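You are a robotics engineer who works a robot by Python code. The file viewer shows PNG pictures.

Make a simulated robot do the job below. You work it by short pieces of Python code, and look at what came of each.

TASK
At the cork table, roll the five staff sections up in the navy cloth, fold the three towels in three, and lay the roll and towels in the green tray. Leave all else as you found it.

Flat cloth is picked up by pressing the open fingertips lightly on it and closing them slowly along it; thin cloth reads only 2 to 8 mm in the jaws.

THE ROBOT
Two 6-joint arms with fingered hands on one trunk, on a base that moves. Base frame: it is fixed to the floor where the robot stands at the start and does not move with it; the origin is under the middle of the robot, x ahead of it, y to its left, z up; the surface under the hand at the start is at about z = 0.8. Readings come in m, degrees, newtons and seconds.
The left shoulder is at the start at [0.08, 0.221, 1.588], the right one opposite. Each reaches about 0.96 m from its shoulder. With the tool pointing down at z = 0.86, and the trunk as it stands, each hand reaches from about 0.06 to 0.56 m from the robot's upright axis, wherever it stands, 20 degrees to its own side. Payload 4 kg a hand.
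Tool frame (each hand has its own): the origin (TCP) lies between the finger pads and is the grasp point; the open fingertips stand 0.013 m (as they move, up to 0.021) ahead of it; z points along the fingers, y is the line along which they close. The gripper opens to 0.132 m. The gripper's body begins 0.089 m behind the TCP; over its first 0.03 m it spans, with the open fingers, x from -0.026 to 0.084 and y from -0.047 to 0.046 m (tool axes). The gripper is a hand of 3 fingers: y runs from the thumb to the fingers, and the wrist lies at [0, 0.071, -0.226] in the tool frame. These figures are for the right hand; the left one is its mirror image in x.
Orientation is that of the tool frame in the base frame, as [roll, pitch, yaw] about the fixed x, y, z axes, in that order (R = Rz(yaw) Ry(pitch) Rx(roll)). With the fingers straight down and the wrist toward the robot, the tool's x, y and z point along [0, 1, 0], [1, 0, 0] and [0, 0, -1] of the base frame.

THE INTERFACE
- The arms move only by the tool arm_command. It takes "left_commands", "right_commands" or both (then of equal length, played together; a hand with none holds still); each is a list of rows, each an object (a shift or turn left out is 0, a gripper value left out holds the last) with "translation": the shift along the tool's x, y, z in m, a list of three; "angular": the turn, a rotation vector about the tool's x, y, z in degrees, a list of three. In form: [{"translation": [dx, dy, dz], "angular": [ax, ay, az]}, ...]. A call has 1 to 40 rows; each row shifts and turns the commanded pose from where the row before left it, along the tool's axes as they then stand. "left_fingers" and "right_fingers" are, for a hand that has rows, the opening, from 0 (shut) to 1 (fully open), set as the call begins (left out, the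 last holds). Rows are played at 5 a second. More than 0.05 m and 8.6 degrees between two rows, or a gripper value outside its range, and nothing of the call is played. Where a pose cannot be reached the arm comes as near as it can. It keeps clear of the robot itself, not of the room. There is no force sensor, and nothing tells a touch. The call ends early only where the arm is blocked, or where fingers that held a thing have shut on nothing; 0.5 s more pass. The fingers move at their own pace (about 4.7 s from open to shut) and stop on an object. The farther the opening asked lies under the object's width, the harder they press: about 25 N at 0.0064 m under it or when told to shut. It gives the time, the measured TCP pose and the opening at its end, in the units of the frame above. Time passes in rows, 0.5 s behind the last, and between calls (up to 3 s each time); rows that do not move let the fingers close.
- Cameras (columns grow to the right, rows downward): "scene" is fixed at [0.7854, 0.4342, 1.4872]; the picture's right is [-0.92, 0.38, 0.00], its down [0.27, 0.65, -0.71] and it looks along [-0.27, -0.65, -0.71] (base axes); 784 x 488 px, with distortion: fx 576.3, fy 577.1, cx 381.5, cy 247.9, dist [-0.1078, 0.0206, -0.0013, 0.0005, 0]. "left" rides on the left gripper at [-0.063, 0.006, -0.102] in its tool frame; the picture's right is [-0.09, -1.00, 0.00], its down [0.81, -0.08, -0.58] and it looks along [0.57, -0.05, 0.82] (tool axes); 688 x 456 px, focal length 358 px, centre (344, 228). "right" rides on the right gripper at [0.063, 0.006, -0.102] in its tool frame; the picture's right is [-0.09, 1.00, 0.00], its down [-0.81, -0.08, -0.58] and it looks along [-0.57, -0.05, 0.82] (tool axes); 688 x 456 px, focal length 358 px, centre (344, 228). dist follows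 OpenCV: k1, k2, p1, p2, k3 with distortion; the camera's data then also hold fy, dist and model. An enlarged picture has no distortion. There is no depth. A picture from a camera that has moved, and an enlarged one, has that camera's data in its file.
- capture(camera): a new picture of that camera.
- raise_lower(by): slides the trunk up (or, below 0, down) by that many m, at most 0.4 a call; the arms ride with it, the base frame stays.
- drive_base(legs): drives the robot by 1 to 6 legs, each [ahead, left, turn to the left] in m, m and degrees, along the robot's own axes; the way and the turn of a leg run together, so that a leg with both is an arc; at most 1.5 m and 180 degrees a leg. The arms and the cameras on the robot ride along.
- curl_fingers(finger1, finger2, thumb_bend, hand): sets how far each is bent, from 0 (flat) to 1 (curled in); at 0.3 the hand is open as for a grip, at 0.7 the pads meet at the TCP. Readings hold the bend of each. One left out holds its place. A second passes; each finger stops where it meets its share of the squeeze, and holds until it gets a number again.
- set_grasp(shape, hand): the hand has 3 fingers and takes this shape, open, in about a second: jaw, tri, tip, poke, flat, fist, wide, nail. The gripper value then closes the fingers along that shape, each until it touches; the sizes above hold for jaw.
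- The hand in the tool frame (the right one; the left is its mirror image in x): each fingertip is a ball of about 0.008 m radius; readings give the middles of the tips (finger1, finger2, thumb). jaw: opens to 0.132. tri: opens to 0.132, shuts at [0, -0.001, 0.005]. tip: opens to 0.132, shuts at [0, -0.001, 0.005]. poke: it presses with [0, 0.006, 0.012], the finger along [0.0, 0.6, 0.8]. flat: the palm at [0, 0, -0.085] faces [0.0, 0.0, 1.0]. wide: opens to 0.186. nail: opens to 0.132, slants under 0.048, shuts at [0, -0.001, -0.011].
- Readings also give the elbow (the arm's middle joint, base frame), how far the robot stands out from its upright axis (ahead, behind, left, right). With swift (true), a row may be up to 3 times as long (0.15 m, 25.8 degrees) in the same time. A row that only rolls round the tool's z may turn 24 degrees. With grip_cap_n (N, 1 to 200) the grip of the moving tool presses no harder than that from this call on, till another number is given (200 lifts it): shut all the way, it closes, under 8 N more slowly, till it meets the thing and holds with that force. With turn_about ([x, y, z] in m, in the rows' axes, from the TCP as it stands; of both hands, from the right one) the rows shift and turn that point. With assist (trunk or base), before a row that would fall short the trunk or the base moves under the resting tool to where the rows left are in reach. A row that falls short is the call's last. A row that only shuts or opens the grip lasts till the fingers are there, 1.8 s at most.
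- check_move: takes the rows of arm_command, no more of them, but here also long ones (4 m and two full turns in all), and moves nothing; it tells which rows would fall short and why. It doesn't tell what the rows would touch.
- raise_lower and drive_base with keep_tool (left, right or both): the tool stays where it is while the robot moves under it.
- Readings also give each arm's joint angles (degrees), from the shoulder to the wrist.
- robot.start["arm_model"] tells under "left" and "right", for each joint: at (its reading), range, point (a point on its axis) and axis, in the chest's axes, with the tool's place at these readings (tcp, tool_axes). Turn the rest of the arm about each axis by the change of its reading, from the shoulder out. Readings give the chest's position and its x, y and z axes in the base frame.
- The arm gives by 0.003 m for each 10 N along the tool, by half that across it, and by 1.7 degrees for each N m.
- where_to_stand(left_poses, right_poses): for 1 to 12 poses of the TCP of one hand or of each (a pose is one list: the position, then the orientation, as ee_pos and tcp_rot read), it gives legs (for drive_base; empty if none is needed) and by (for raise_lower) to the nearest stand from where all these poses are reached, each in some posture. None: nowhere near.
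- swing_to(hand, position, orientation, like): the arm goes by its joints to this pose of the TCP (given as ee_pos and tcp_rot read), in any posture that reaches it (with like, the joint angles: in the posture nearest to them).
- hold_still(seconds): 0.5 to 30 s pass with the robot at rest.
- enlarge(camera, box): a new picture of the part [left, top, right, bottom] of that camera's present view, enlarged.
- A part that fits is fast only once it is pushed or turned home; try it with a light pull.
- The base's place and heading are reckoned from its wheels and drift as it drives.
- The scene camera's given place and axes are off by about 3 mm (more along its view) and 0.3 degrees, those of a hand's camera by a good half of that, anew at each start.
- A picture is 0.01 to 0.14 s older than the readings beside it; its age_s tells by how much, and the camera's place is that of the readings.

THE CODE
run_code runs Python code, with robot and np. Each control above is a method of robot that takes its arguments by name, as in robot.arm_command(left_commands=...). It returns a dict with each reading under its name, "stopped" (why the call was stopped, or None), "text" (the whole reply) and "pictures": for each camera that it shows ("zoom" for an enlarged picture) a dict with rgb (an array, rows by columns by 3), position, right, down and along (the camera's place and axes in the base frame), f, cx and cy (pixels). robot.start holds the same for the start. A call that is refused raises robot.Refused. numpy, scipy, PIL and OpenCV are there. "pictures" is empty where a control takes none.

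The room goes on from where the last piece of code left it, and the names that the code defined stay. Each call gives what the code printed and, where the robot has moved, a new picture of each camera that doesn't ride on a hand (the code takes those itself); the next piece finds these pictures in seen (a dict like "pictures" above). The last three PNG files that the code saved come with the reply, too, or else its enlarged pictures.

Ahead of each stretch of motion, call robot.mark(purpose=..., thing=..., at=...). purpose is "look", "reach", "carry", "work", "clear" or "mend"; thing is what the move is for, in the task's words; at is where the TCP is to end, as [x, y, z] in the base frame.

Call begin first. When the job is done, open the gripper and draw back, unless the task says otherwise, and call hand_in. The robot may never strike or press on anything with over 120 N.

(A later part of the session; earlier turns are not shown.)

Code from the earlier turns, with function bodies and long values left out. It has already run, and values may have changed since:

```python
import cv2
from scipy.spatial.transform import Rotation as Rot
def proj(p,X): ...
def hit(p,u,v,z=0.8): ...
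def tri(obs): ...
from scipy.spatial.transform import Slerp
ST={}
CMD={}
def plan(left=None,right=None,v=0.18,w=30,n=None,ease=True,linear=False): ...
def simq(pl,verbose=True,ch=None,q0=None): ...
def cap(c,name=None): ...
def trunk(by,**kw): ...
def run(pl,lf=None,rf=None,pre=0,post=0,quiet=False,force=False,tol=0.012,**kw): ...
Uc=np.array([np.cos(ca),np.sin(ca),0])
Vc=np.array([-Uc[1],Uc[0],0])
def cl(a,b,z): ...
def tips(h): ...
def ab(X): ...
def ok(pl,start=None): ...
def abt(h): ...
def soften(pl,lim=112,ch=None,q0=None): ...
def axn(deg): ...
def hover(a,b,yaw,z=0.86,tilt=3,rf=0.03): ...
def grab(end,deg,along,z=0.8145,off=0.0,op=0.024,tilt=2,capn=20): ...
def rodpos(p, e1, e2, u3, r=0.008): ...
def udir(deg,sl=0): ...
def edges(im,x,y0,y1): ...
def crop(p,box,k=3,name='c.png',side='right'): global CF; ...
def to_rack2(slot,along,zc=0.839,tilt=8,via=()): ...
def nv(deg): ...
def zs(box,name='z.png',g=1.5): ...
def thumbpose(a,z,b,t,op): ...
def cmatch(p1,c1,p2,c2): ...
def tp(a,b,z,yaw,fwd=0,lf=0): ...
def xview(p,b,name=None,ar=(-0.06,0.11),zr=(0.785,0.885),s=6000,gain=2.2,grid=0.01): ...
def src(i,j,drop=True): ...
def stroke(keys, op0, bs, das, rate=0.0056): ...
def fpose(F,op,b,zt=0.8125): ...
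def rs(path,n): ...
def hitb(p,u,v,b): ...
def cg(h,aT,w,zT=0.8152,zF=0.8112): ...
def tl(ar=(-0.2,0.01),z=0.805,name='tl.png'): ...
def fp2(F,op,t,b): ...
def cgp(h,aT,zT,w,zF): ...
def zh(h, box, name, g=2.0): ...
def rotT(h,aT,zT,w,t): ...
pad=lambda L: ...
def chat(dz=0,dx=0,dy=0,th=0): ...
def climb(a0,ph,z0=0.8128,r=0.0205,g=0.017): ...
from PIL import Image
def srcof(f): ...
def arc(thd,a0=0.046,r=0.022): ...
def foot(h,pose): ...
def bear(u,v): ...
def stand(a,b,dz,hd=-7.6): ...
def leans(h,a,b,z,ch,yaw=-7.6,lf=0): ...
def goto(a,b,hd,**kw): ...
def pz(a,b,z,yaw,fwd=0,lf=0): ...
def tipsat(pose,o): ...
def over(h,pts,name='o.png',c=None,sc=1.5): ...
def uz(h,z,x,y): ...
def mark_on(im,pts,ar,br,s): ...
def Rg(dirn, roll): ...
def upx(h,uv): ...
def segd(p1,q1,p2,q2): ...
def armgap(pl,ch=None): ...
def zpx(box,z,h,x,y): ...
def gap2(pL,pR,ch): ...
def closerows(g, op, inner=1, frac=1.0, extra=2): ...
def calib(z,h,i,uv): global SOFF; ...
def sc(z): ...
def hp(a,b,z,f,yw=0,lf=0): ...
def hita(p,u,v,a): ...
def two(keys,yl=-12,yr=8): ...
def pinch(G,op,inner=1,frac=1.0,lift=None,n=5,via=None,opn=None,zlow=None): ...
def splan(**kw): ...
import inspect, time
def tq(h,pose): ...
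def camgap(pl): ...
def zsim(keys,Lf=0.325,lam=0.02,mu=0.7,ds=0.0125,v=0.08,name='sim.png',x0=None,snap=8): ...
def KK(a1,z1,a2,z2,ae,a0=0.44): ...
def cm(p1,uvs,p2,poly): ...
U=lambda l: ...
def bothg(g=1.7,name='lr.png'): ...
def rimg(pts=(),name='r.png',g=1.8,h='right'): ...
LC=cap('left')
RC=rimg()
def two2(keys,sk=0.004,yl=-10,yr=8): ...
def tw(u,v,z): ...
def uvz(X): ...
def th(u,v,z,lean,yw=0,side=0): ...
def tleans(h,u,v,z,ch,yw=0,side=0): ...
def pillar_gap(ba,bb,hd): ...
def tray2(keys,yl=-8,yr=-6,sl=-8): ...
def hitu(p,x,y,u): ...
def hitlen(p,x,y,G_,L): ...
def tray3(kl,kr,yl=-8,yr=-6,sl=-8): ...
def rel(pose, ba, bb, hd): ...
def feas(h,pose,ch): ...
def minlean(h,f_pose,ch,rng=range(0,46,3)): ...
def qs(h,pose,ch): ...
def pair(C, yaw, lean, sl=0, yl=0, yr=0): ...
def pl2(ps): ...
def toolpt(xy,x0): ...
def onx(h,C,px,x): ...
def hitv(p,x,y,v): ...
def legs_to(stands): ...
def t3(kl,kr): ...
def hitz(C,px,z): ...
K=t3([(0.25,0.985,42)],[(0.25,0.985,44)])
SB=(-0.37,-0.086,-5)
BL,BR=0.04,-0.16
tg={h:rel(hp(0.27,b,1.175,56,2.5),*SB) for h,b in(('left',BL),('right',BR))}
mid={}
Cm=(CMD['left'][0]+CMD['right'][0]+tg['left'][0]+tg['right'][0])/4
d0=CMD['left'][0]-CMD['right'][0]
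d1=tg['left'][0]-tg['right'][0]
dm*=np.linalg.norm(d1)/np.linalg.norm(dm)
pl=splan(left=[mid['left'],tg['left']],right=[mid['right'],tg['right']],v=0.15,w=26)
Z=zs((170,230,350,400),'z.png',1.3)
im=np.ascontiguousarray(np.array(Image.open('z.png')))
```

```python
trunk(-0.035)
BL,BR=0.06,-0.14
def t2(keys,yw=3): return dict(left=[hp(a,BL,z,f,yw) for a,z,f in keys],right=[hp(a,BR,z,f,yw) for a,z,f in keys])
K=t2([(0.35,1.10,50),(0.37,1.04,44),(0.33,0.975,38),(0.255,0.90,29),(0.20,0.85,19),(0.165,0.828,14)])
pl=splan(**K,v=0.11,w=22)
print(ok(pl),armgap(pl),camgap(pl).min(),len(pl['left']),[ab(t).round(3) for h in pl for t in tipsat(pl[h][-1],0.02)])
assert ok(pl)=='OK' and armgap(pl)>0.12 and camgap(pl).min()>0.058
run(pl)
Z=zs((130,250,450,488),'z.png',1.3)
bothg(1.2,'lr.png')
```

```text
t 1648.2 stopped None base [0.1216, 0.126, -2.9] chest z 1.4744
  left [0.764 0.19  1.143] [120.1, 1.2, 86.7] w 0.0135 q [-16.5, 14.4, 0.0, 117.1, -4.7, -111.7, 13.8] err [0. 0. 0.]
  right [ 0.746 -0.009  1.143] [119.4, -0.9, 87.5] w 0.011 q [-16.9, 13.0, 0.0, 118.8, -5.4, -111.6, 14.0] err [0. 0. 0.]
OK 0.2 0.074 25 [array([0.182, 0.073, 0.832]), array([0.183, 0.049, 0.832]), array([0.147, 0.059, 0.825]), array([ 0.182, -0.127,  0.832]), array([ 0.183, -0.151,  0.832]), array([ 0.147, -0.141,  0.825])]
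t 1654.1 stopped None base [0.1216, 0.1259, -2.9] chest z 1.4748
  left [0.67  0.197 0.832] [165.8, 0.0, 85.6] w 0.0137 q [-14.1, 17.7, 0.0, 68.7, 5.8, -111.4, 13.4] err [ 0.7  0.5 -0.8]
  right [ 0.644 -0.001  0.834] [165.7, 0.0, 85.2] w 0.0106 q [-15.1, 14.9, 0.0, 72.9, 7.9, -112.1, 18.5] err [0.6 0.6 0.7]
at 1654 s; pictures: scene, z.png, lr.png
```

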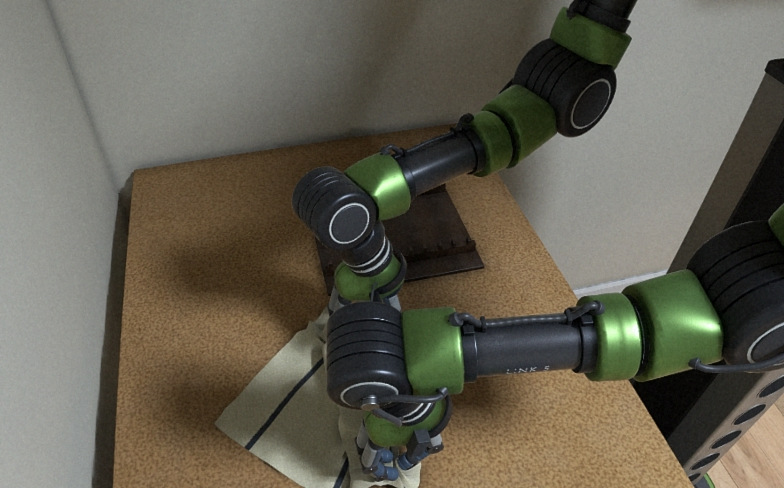

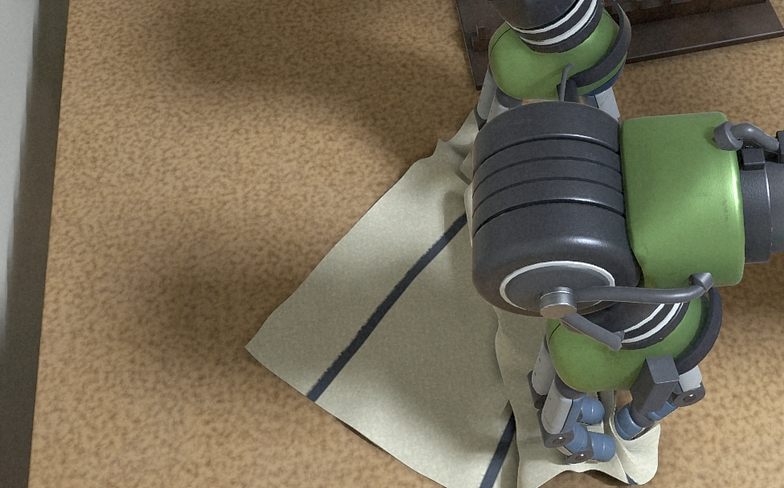

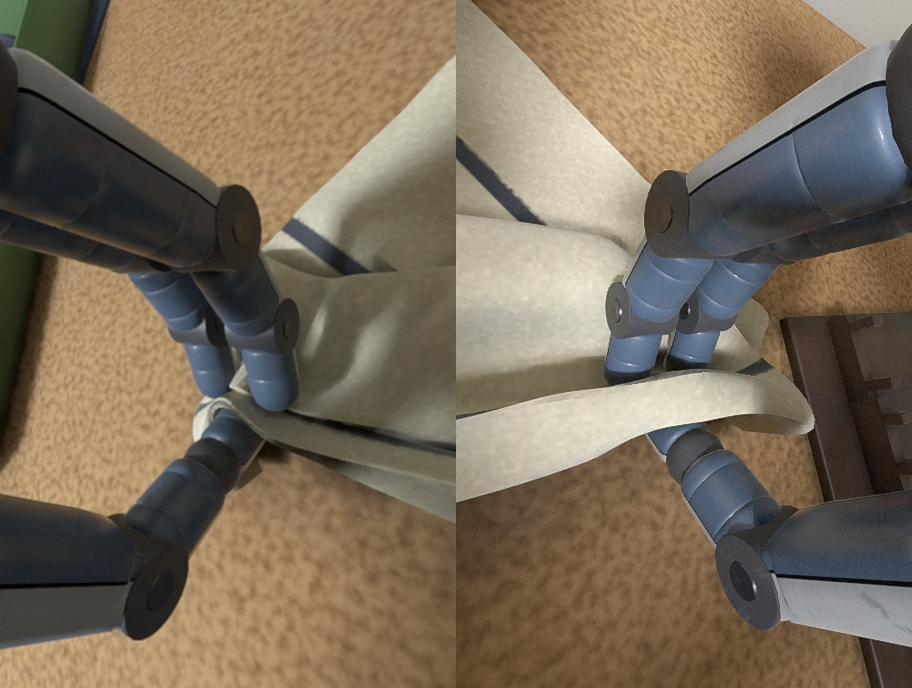

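```python
ps={h:[hp(0.165-0.012*min(1,k/8),b,0.828+0.016*min(1,k/7),14+5*min(1,k/8),3) for k in range(1,10)] for h,b in(('left',BL),('right',BR))}
pl=soften(ps,lim=113.6)
print(ok(pl),[ab(t).round(3) for h in pl for t in tipsat(pl[h][-1],0.045)])
run(pl,0.045,0.045)
Z=zs((300,280,470,488),'z.png',1.3)
bothg(1.1,'lr.png')
```

```text
OK [array([0.181, 0.073, 0.854]), array([0.182, 0.05 , 0.854]), array([0.124, 0.058, 0.835]), array([ 0.181, -0.127,  0.854]), array([ 0.182, -0.15 ,  0.854]), array([ 0.124, -0.142,  0.835])]
t 1656.9 stopped None base [0.1216, 0.1259, -2.9] chest z 1.4748
  left [0.658 0.197 0.848] [160.9, -0.1, 85.2] w 0.0448 q [-15.1, 12.0, 0.0, 79.3, 4.9, -111.4, 14.1] err [ 0.5 -1.1 -0.8]
  right [ 0.631 -0.001  0.848] [161.2, 0.1, 85.6] w 0.0446 q [-16.1, 9.7, 0.0, 82.3, 6.7, -112.1, 19.2] err [ 0.3 -1.2 -0.4]
at 1657 s; pictures: scene, z.png, lr.png
```

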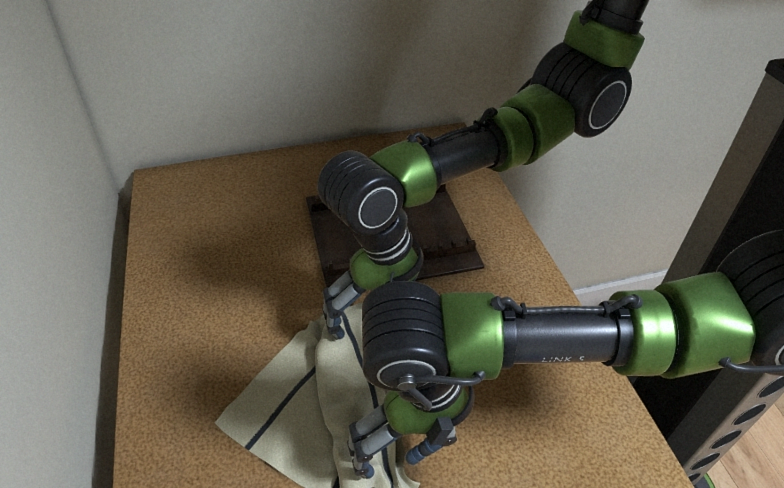

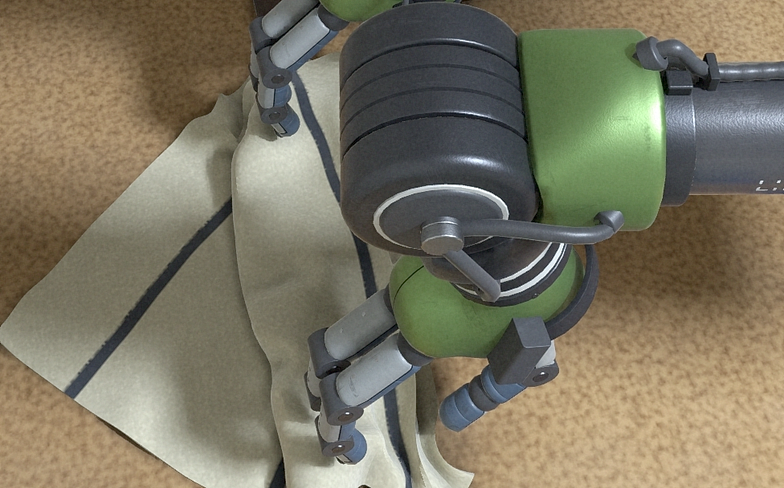

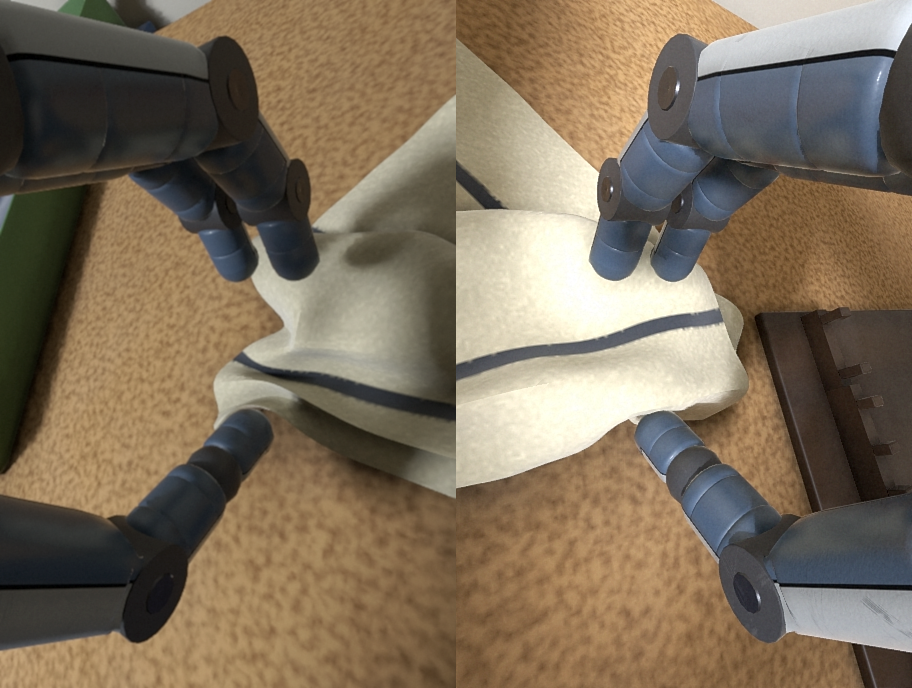

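```python
ZL=zh('left',(190,310,400,520),'zl.png',1.2);ZR=zh('right',(560,300,780,520),'zr.png',0.7)
Z=zs((375,440,440,488),'z.png',1.2)
print(abt('left'),abt('right'))
```

```text
[[0.1834, 0.0481, 0.8534], [0.1807, 0.0723, 0.8533], [0.1241, 0.0574, 0.8341]] [[0.1807, -0.1272, 0.8537], [0.1827, -0.1513, 0.8534], [0.1229, -0.1437, 0.834]]
at 1657 s; pictures: zl.png, zr.png, z.png
```

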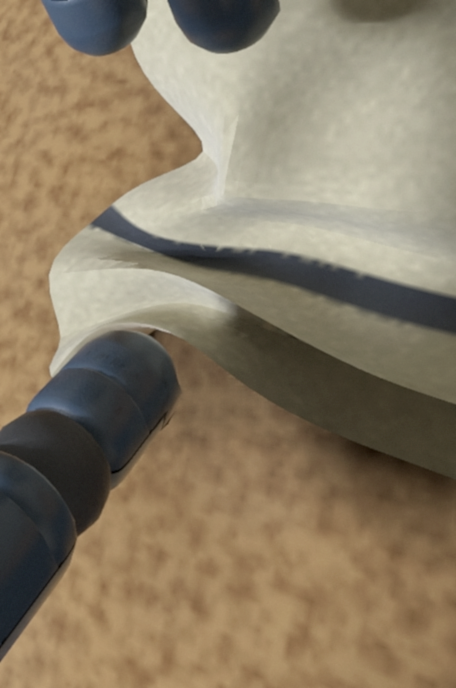

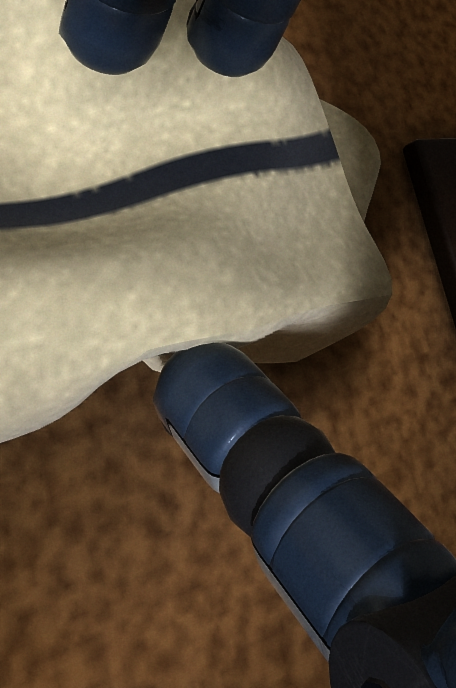

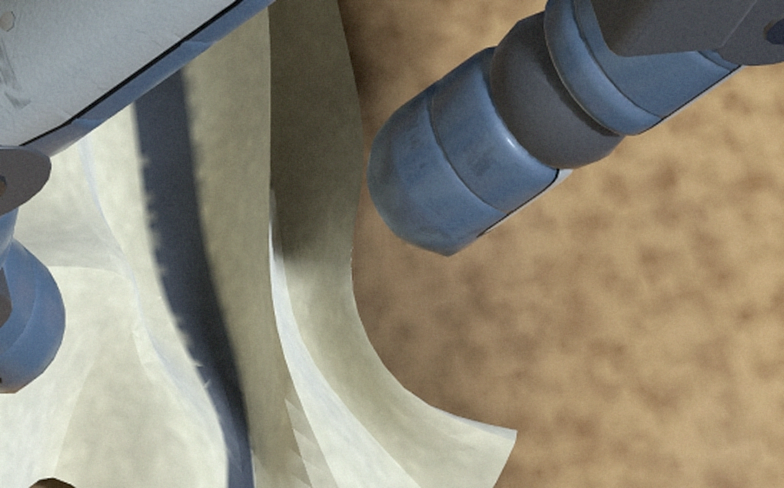

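```python
for z in(0.805,0.818,0.83):
    print(z,'R',[ab(hit(ZR,*uz('right',ZR,*p),z)).round(3).tolist() for p in[(390,290),(335,145),(290,360),(150,362),(0,442),(380,160),(275,330),(405,145)]])
    print(z,'L',[ab(hit(ZL,*uz('left',ZL,*p),z)).round(3).tolist() for p in[(52,272),(52,372),(165,332),(300,420),(150,272),(300,345),(200,252),(105,215)]])
for z in(0.805,0.818,0.83): print(z,'S',[ab(hit(Z,*p,z)).round(3).tolist() for p in[(516,431),(352,260),(272,200),(165,200),(290,380)]])
```

```text
0.805 R [[0.14, -0.216, 0.805], [0.18, -0.21, 0.805], [0.127, -0.18, 0.805], [0.132, -0.146, 0.805], [0.123, -0.115, 0.805], [0.176, -0.225, 0.805], [0.134, -0.178, 0.805], [0.18, -0.237, 0.805]]
0.805 L [[0.141, 0.099, 0.805], [0.12, 0.091, 0.805], [0.135, 0.068, 0.805], [0.127, 0.038, 0.805], [0.146, 0.075, 0.805], [0.139, 0.041, 0.805], [0.152, 0.065, 0.805], [0.156, 0.09, 0.805]]
0.818 R [[0.138, -0.204, 0.818], [0.175, -0.198, 0.818], [0.126, -0.171, 0.818], [0.131, -0.14, 0.818], [0.123, -0.112, 0.818], [0.171, -0.212, 0.818], [0.133, -0.169, 0.818], [0.175, -0.222, 0.818]]
0.818 L [[0.14, 0.09, 0.818], [0.121, 0.082, 0.818], [0.134, 0.061, 0.818], [0.127, 0.034, 0.818], [0.144, 0.068, 0.818], [0.138, 0.037, 0.818], [0.15, 0.059, 0.818], [0.154, 0.082, 0.818]]
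0.83 R [[0.136, -0.192, 0.83], [0.17, -0.187, 0.83], [0.126, -0.163, 0.83], [0.13, -0.134, 0.83], [0.122, -0.109, 0.83], [0.166, -0.2, 0.83], [0.132, -0.161, 0.83], [0.17, -0.209, 0.83]]
0.83 L [[0.139, 0.081, 0.83], [0.121, 0.074, 0.83], [0.134, 0.055, 0.83], [0.127, 0.03, 0.83], [0.143, 0.061, 0.83], [0.137, 0.033, 0.83], [0.148, 0.053, 0.83], [0.151, 0.073, 0.83]]
0.805 S [[0.129, 0.05, 0.805], [0.142, 0.024, 0.805], [0.15, 0.014, 0.805], [0.163, 0.01, 0.805], [0.154, 0.036, 0.805]]
0.818 S [[0.131, 0.055, 0.818], [0.144, 0.029, 0.818], [0.152, 0.019, 0.818], [0.165, 0.016, 0.818], [0.156, 0.042, 0.818]]
0.83 S [[0.133, 0.059, 0.83], [0.146, 0.034, 0.83], [0.154, 0.025, 0.83], [0.166, 0.021, 0.83], [0.158, 0.046, 0.83]]
at 1657 s; pictures: none, as the robot has not moved
```

```python
RC0,LC0,ZR0,ZL0=RC,LC,ZR,ZL
trunk(0.025)
pl=splan(left=[hp(0.147,0.062,0.85,17,3)],right=[hp(0.143,-0.174,0.86,19,3)],n=4,lim=113.6)
print(ok(pl));run(pl,0.03,0.036)
bothg(1.0,'lr.png')
ZL=zh('left',(170,290,380,500),'zl.png',1.2);ZR=zh('right',(500,290,720,510),'zr.png',0.7)
```

```text
t 1657.8 stopped None base [0.1216, 0.1259, -2.9] chest z 1.4996
  left [0.658 0.198 0.873] [160.9, -0.1, 85.2] w 0.0448 q [-15.1, 12.0, 0.0, 79.3, 4.9, -111.5, 14.1] err [0. 0. 0.]
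  right [ 0.631 -0.002  0.873] [161.2, 0.1, 85.6] w 0.0446 q [-16.1, 9.6, 0.0, 82.4, 6.7, -112.1, 19.1] err [0. 0. 0.]
OK
t 1659.1 stopped None base [0.1216, 0.1259, -2.9] chest z 1.4992
  left [0.652 0.201 0.855] [162.9, -0.1, 85.6] w 0.0293 q [-14.7, 12.6, 0.0, 75.5, 5.3, -110.3, 14.0] err [ 0.4 -0.4 -0.1]
  right [ 0.617 -0.032  0.865] [160.7, -0.3, 85.6] w 0.0363 q [-12.4, 6.2, 0.0, 85.5, 5.5, -111.5, 15.1] err [0.2 0.3 0.1]
at 1659 s; pictures: scene, lr.png, zl.png, zr.png
```

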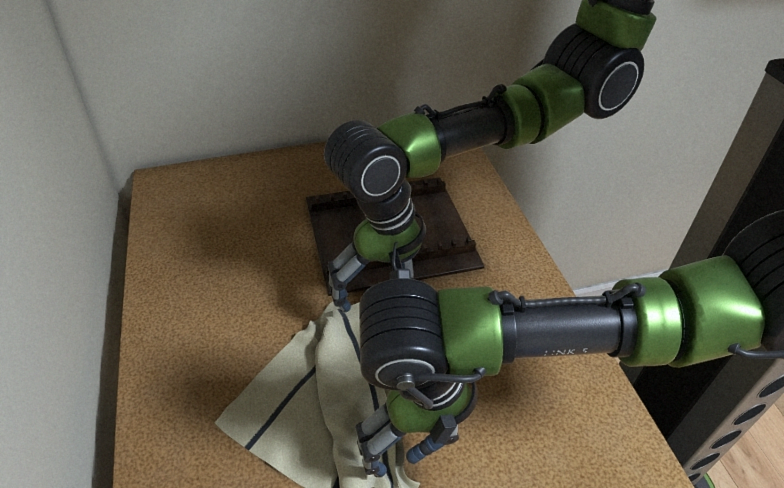

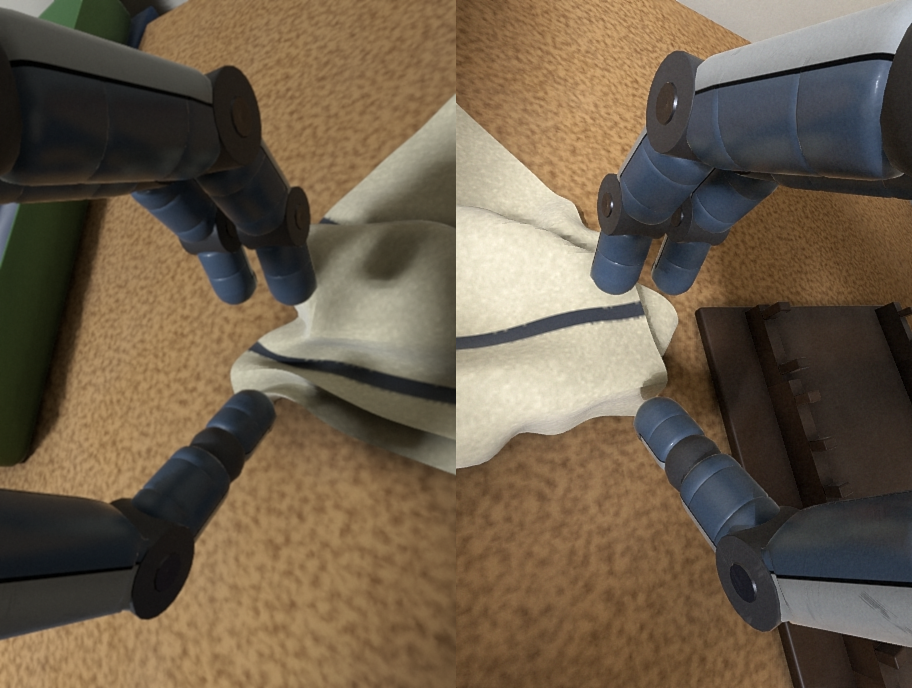

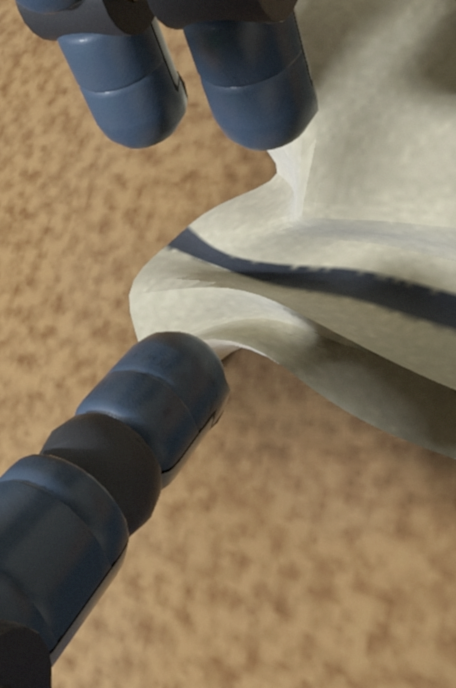

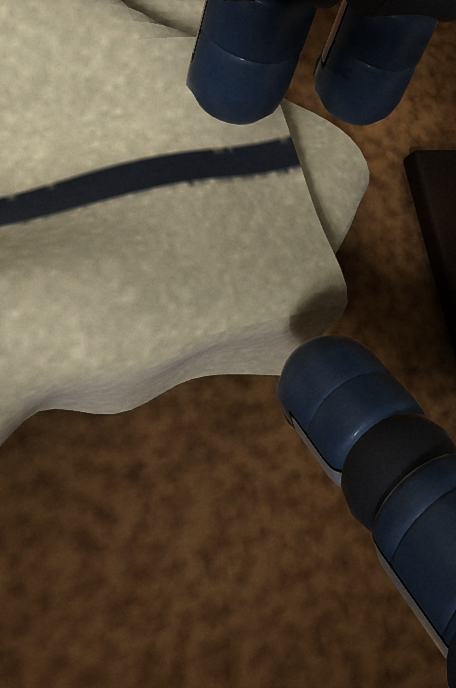

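```python
def tz(h,Z1,p1,Z2,p2):
    X,e=tri([(Z1,*uz(h,Z1,*p1)),(Z2,*uz(h,Z2,*p2))]);return ab(X).round(3).tolist(),round(max(e),4)
print('stripe end',tz('right',ZR0,(333,131),ZR,(291,138)),tz('right',ZR0,(339,160),ZR,(300,166)))
print('crest',tz('right',ZR0,(390,290),ZR,(347,300)))
print('lower',tz('right',ZR0,(380,160),ZR,(369,178)))
print('rack',tz('right',ZR0,(405,145),ZR,(406,155)))
print('Lstripe',tz('left',ZL0,(112,207),ZL,(188,228)),tz('left',ZL0,(204,150),ZL,(276,174)))
for z in(0.803,0.812):print([ab(hit(ZR,*uz('right',ZR,*p),z)).round(3).tolist() for p in[(280,375),(200,378),(110,413),(40,410),(0,443)]])
Z=zs((300,285,380,345),'z.png',1.2)
```

```text
stripe end ([0.174, -0.19, 0.827], 0.0001) ([0.169, -0.193, 0.824], 0.0003)
crest ([0.137, -0.198, 0.825], 0.0001)
lower ([0.175, -0.224, 0.806], 0.001)
rack ([0.183, -0.243, 0.799], 0.0002)
Lstripe ([0.159, 0.092, 0.801], 0.0001) ([0.178, 0.077, 0.793], 0.0003)
[[0.125, -0.189, 0.803], [0.128, -0.17, 0.803], [0.124, -0.15, 0.803], [0.126, -0.137, 0.803], [0.122, -0.13, 0.803]]
[[0.124, -0.184, 0.812], [0.127, -0.166, 0.812], [0.123, -0.148, 0.812], [0.126, -0.136, 0.812], [0.121, -0.129, 0.812]]
at 1659 s; pictures: z.png
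```

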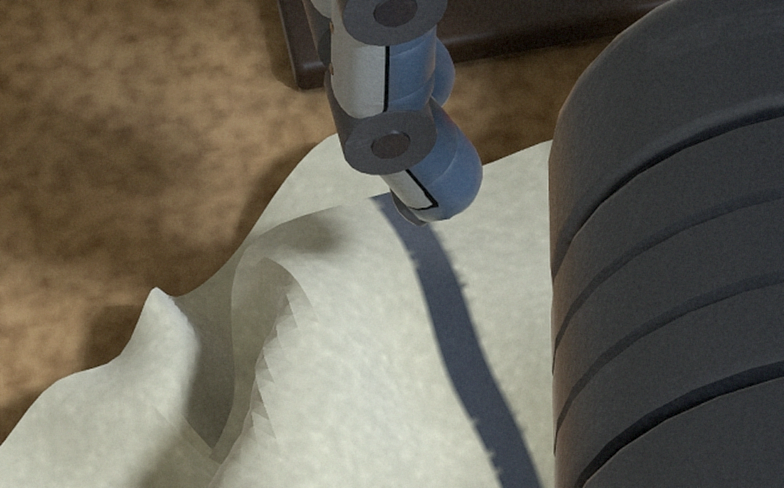

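```python
BL,BR=0.06,-0.176;OP=0.028
G={'left':hp(0.143,BL,0.8125,8,3),'right':hp(0.1365,BR,0.8205,12,3)}
print([qs(h,G[h],None) for h in G])
pl=soften(plan(left=[G['left']],right=[G['right']],n=6),lim=113.6)
print(ok(pl),[ab(t).round(3) for h in pl for t in tipsat(pl[h][-1],OP)])
run(pl,OP,OP)
bothg(1.0,'lr0.png')
run({h:closerows(CMD[h],OP,1,0.3) for h in G},0,0,grip_cap_n=22,quiet=True)
pl=splan(left=[hp(0.155,BL,0.87,22,3)],right=[hp(0.15,BR,0.875,23,3)],v=0.08,w=20)
run(pl)
print(ST['left_fingertips'],ST['right_fingertips'])
bothg(1.2,'lr.png')
Z=zs((200,250,450,488),'z.png',1.2)
```

```text
[(55, np.float64(-108.5), np.float64(0.0)), (71, np.float64(-110.3), np.float64(0.0))]
OK [array([0.164, 0.073, 0.816]), array([0.165, 0.049, 0.816]), array([0.121, 0.059, 0.81 ]), array([ 0.157, -0.163,  0.825]), array([ 0.159, -0.187,  0.825]), array([ 0.115, -0.177,  0.817])]
t 1660.8 stopped None base [0.1216, 0.1259, -2.9] chest z 1.4992
  left [0.649 0.199 0.818] [171.8, 0.1, 85.7] w 0.0287 q [-13.9, 20.2, 0.0, 57.8, 6.9, -109.0, 12.8] err [ 0.2 -0.2  0.1]
  right [ 0.611 -0.033  0.826] [167.5, -0.3, 85.3] w 0.0279 q [-11.5, 10.7, 0.0, 72.9, 6.8, -110.2, 14.3] err [0.7 0.4 0.1]
t 1665.9 stopped None base [0.1216, 0.1259, -2.9] chest z 1.4992
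  left [0.659 0.198 0.875] [158.1, 0.0, 85.7] w 0.0 q [-15.3, 10.3, 0.0, 81.8, 4.4, -109.5, 14.6] err [-0. -0. -0.]
  right [ 0.624 -0.035  0.88 ] [156.8, -0.1, 85.2] w 0.0 q [-12.5, 4.6, 0.0, 89.6, 4.5, -110.4, 15.4] err [0.6 0.  0.2]
[[-0.012, 0.0054, 0.0063], [0.0119, 0.0057, 0.006], [0.0001, -0.0069, 0.0042]] [[0.0124, 0.0062, 0.0064], [-0.0121, 0.0048, 0.0047], [-0.0002, -0.0072, 0.005]]
at 1667 s; pictures: scene, lr0.png, lr.png, z.png
```

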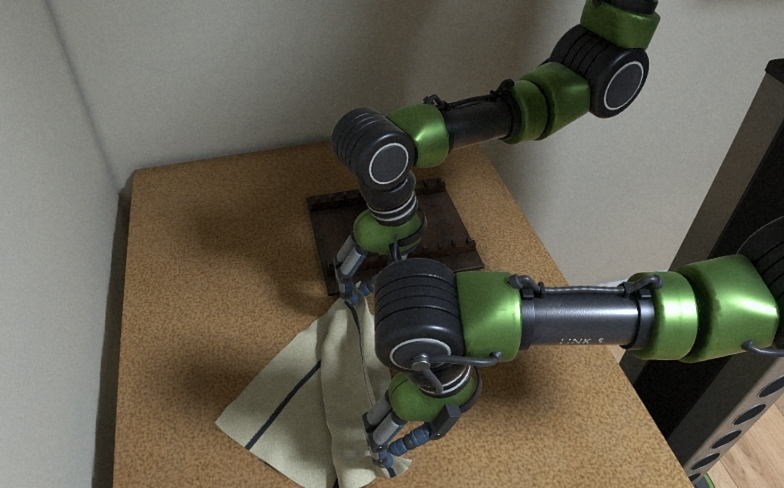

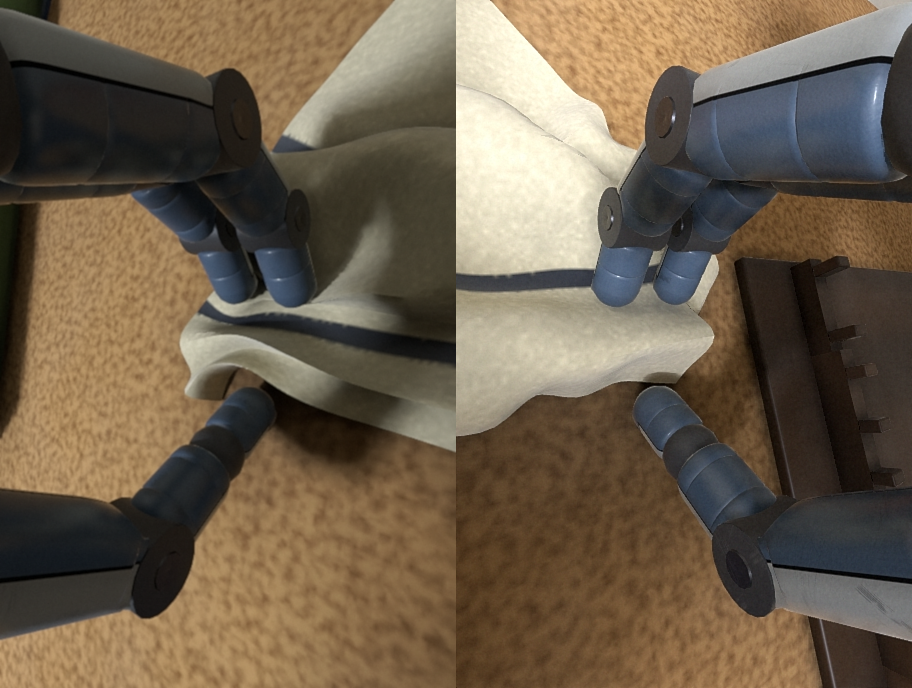

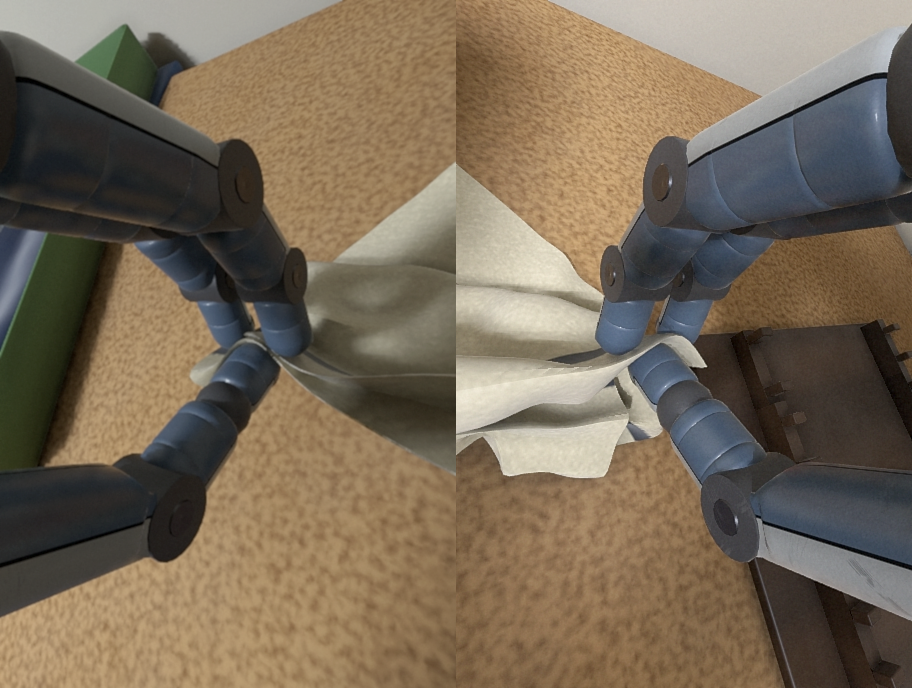

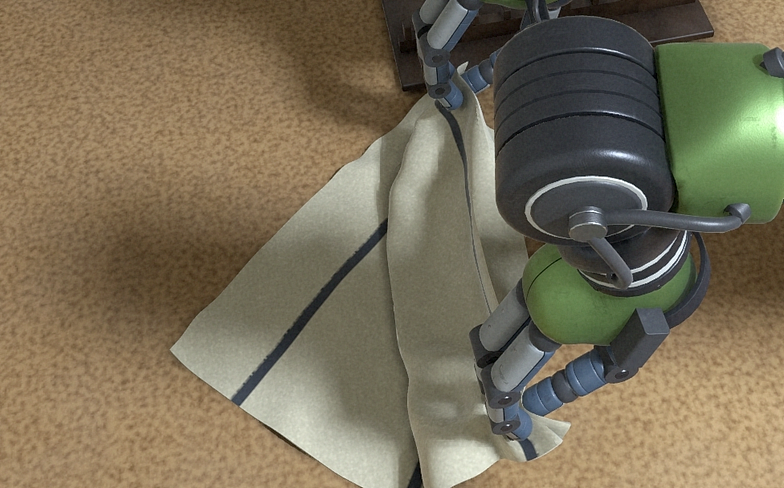

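```python
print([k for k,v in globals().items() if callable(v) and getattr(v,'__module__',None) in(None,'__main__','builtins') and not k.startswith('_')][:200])
BL,BR=0.063,-0.178
K=t2([(0.19,0.96,38),(0.205,1.09,56),(0.17,1.22,72)])
pl=splan(**K,v=0.14,w=25)
print(ok(pl),armgap(pl),camgap(pl).min());simq(pl)
assert ok(pl)=='OK'
robot.mark(purpose='work',thing='the white towel: fold in three onto the stack in the tray',at=list(map(float,tw(0.19,0.16,0.865))))
run(pl)
print(ST['left_fingertips'],ST['right_fingertips'])
bothg(1.3,'lr.png')
Z=zs((200,60,560,488),'z.png',1.3)
```

```text
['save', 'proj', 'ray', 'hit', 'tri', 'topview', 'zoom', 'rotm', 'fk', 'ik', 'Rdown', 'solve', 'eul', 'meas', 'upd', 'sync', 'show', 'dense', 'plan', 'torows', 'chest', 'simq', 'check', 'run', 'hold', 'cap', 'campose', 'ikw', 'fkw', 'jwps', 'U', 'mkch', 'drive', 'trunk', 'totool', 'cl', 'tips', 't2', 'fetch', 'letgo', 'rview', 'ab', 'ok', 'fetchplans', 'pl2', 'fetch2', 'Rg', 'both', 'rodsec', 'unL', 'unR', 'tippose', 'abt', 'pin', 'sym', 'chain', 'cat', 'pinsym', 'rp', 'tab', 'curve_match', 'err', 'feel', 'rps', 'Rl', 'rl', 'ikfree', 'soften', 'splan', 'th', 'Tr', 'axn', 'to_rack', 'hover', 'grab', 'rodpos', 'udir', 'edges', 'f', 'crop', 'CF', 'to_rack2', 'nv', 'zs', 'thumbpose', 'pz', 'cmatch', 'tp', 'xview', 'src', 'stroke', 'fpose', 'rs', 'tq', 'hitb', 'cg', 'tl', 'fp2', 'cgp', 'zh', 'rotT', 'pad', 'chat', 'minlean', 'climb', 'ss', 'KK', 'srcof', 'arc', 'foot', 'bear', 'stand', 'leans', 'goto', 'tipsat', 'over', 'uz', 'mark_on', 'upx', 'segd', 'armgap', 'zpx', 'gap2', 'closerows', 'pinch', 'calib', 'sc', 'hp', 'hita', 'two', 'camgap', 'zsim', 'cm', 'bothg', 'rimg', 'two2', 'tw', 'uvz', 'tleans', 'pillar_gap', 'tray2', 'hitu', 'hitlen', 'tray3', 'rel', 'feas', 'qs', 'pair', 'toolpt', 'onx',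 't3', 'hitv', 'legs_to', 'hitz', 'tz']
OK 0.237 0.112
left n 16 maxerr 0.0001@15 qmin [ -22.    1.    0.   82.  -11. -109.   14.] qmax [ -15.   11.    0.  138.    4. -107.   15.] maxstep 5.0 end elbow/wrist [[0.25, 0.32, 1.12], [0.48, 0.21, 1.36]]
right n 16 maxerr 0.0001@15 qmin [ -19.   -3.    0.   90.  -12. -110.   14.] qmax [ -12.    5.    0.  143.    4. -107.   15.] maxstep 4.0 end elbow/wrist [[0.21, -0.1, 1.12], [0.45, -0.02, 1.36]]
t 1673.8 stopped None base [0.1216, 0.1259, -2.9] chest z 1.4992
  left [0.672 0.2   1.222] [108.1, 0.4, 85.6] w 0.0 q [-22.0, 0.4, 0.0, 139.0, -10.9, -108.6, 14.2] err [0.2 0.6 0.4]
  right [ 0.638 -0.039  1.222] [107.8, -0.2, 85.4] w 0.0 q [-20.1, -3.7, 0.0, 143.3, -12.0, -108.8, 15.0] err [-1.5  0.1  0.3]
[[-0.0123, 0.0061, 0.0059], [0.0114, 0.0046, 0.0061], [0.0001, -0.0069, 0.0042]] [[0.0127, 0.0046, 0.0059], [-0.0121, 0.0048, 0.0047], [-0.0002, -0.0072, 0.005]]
at 1675 s; pictures: scene, lr.png, z.png
```

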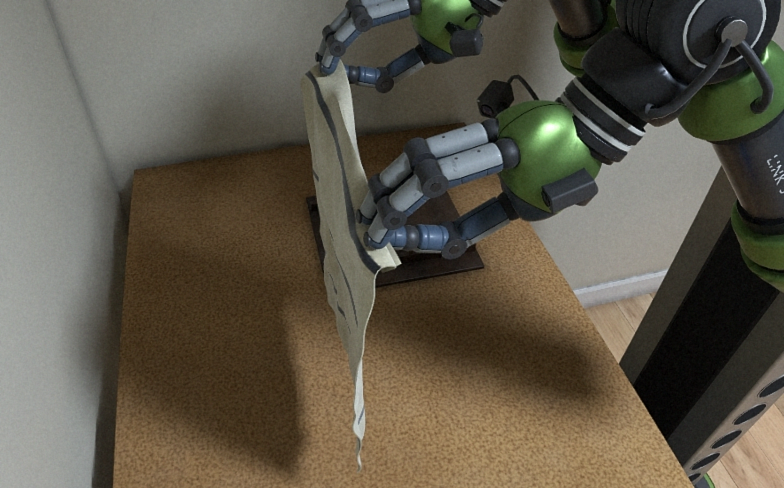

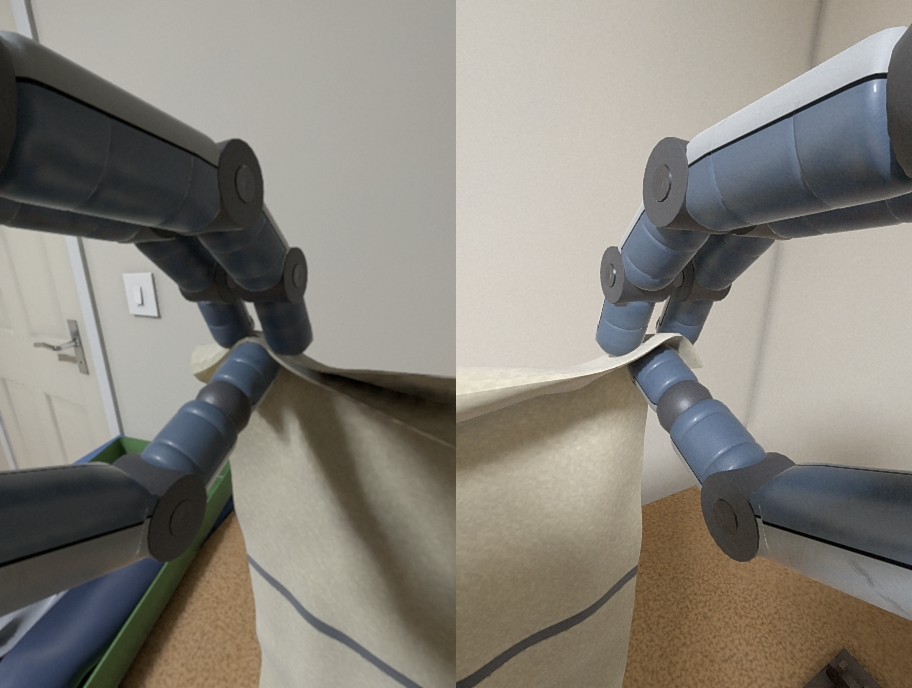

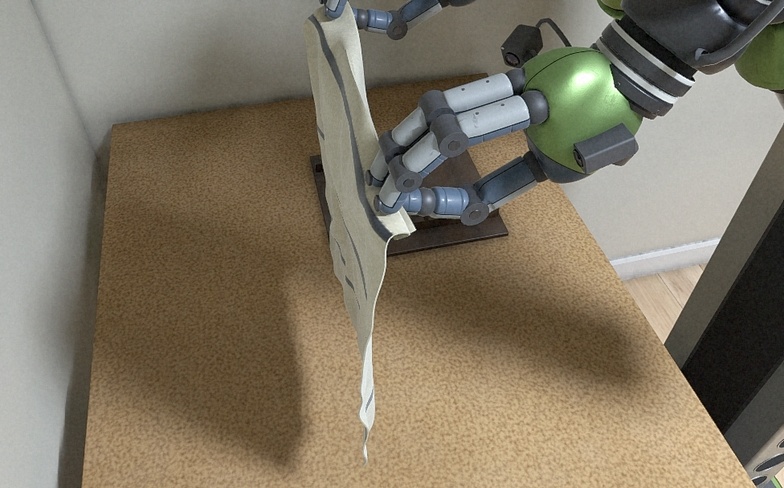

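```python
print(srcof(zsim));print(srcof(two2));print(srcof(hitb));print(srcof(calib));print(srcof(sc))
S=cap('scene')
for b in(0.05,0.06,0.07): print(b,[hitb(S,*p,b).round(3).tolist() for p in[(359,470),(360,420),(378,268),(400,264)]])
print([np.round(proj(S,t)) for t in tips('left')],[np.round(proj(S,t)) for t in tips('right')])
print([np.round(proj(S,t-0.026*Vc+0.01*Uc)) for t in tips('left')])
```

```text
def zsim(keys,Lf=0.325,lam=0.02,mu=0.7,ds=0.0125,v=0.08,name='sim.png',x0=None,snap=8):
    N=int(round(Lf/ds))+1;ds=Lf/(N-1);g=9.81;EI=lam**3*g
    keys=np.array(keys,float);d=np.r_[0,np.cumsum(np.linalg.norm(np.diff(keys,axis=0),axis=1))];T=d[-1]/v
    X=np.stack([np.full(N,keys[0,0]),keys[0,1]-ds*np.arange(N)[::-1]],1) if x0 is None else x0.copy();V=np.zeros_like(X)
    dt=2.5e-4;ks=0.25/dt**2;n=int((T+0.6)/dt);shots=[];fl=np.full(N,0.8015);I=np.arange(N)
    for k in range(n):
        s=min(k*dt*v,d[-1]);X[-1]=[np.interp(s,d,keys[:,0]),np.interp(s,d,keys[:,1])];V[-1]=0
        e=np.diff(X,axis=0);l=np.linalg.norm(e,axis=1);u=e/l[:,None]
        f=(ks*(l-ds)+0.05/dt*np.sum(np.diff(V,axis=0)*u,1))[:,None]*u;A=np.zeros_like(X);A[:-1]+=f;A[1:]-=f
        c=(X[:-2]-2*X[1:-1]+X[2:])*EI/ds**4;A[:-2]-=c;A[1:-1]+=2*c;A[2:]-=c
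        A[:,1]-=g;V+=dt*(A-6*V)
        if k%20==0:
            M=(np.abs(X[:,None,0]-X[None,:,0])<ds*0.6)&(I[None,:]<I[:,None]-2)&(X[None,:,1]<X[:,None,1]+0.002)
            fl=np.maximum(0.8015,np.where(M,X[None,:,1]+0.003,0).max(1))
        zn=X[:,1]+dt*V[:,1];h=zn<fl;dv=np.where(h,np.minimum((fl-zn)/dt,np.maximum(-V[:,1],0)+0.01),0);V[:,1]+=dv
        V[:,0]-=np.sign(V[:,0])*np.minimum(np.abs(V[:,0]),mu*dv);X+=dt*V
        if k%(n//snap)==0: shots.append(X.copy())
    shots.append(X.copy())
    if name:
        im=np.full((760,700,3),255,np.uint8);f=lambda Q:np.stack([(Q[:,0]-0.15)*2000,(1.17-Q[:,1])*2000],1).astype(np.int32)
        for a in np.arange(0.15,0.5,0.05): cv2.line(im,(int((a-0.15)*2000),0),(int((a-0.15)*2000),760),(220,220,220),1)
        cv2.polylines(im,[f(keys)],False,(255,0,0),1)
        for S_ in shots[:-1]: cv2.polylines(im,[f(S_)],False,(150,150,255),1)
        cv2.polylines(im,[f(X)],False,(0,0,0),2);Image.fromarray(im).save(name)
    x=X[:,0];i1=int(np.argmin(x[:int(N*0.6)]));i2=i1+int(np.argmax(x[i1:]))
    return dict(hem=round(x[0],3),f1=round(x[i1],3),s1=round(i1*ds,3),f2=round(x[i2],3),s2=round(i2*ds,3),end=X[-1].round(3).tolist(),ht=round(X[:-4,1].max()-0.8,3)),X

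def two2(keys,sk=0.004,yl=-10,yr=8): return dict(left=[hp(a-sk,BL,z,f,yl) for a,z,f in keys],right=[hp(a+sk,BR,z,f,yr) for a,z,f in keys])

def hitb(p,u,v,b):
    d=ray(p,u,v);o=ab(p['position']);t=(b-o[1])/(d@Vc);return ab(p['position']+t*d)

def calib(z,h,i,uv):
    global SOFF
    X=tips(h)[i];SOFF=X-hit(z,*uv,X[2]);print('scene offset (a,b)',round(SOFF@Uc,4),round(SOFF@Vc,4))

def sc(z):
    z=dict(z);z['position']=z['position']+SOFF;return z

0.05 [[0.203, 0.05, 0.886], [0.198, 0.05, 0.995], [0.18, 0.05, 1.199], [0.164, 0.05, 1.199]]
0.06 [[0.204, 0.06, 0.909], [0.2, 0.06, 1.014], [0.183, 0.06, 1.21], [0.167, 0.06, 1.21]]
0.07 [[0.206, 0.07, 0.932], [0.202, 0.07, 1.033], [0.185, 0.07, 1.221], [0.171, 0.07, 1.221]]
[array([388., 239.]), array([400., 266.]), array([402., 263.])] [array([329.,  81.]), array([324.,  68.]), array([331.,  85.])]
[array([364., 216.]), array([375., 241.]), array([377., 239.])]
at 1677 s; pictures: none, as the robot has not moved
```

```python
t0=time.time()
C=[[(0.40,1.13),(0.395,1.115),(0.275,1.01),(0.42,0.90),(0.31,0.835)],
   [(0.40,1.13),(0.395,1.115),(0.27,1.015),(0.275,0.995),(0.415,0.905),(0.41,0.89),(0.31,0.835)],
   [(0.40,1.13),(0.39,1.11),(0.265,1.02),(0.275,1.0),(0.405,0.905),(0.40,0.885),(0.305,0.835)]]
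for i,k in enumerate(C):
    for lam in(0.015,0.022):
        if time.time()-t0>120: break
        print(i,lam,zsim(k,Lf=0.32,lam=lam,name='sim%d.png'%i)[0],round(time.time()-t0))
ch=stand(-0.304,-0.107,1.33-1.558,59)
for v,z in[(0.24,1.17),(0.11,1.05),(0.26,0.93),(0.15,0.865)]:
    print(v,z,tleans('left',0.075,v,z,ch,-3,-3),tleans('right',0.315,v,z,ch,-3,0))
```

```text
0 0.015 {'hem': np.float64(0.403), 'f1': np.float64(0.28), 's1': 0.123, 'f2': np.float64(0.382), 's2': 0.234, 'end': [0.31, 0.835], 'ht': np.float64(0.016)} 1
0 0.022 {'hem': np.float64(0.399), 'f1': np.float64(0.276), 's1': 0.123, 'f2': np.float64(0.386), 's2': 0.234, 'end': [0.31, 0.835], 'ht': np.float64(0.008)} 2
1 0.015 {'hem': np.float64(0.402), 'f1': np.float64(0.279), 's1': 0.123, 'f2': np.float64(0.389), 's2': 0.234, 'end': [0.31, 0.835], 'ht': np.float64(0.011)} 4
1 0.022 {'hem': np.float64(0.399), 'f1': np.float64(0.276), 's1': 0.123, 'f2': np.float64(0.386), 's2': 0.234, 'end': [0.31, 0.835], 'ht': np.float64(0.008)} 5
2 0.015 {'hem': np.float64(0.4), 'f1': np.float64(0.265), 's1': 0.135, 'f2': np.float64(0.363), 's2': 0.234, 'end': [0.305, 0.835], 'ht': np.float64(0.017)} 6
2 0.022 {'hem': np.float64(0.4), 'f1': np.float64(0.264), 's1': 0.135, 'f2': np.float64(0.373), 's2': 0.246, 'end': [0.305, 0.835], 'ht': np.float64(0.015)} 7
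0.24 1.17 (72, 80) (36, 80)
0.11 1.05 (60, 80) (60, 80)
0.26 0.93 (20, 80) (48, 80)
0.15 0.865 (4, 80) (28, 80)
at 1677 s; pictures: sim0.png, sim1.png, sim2.png
```

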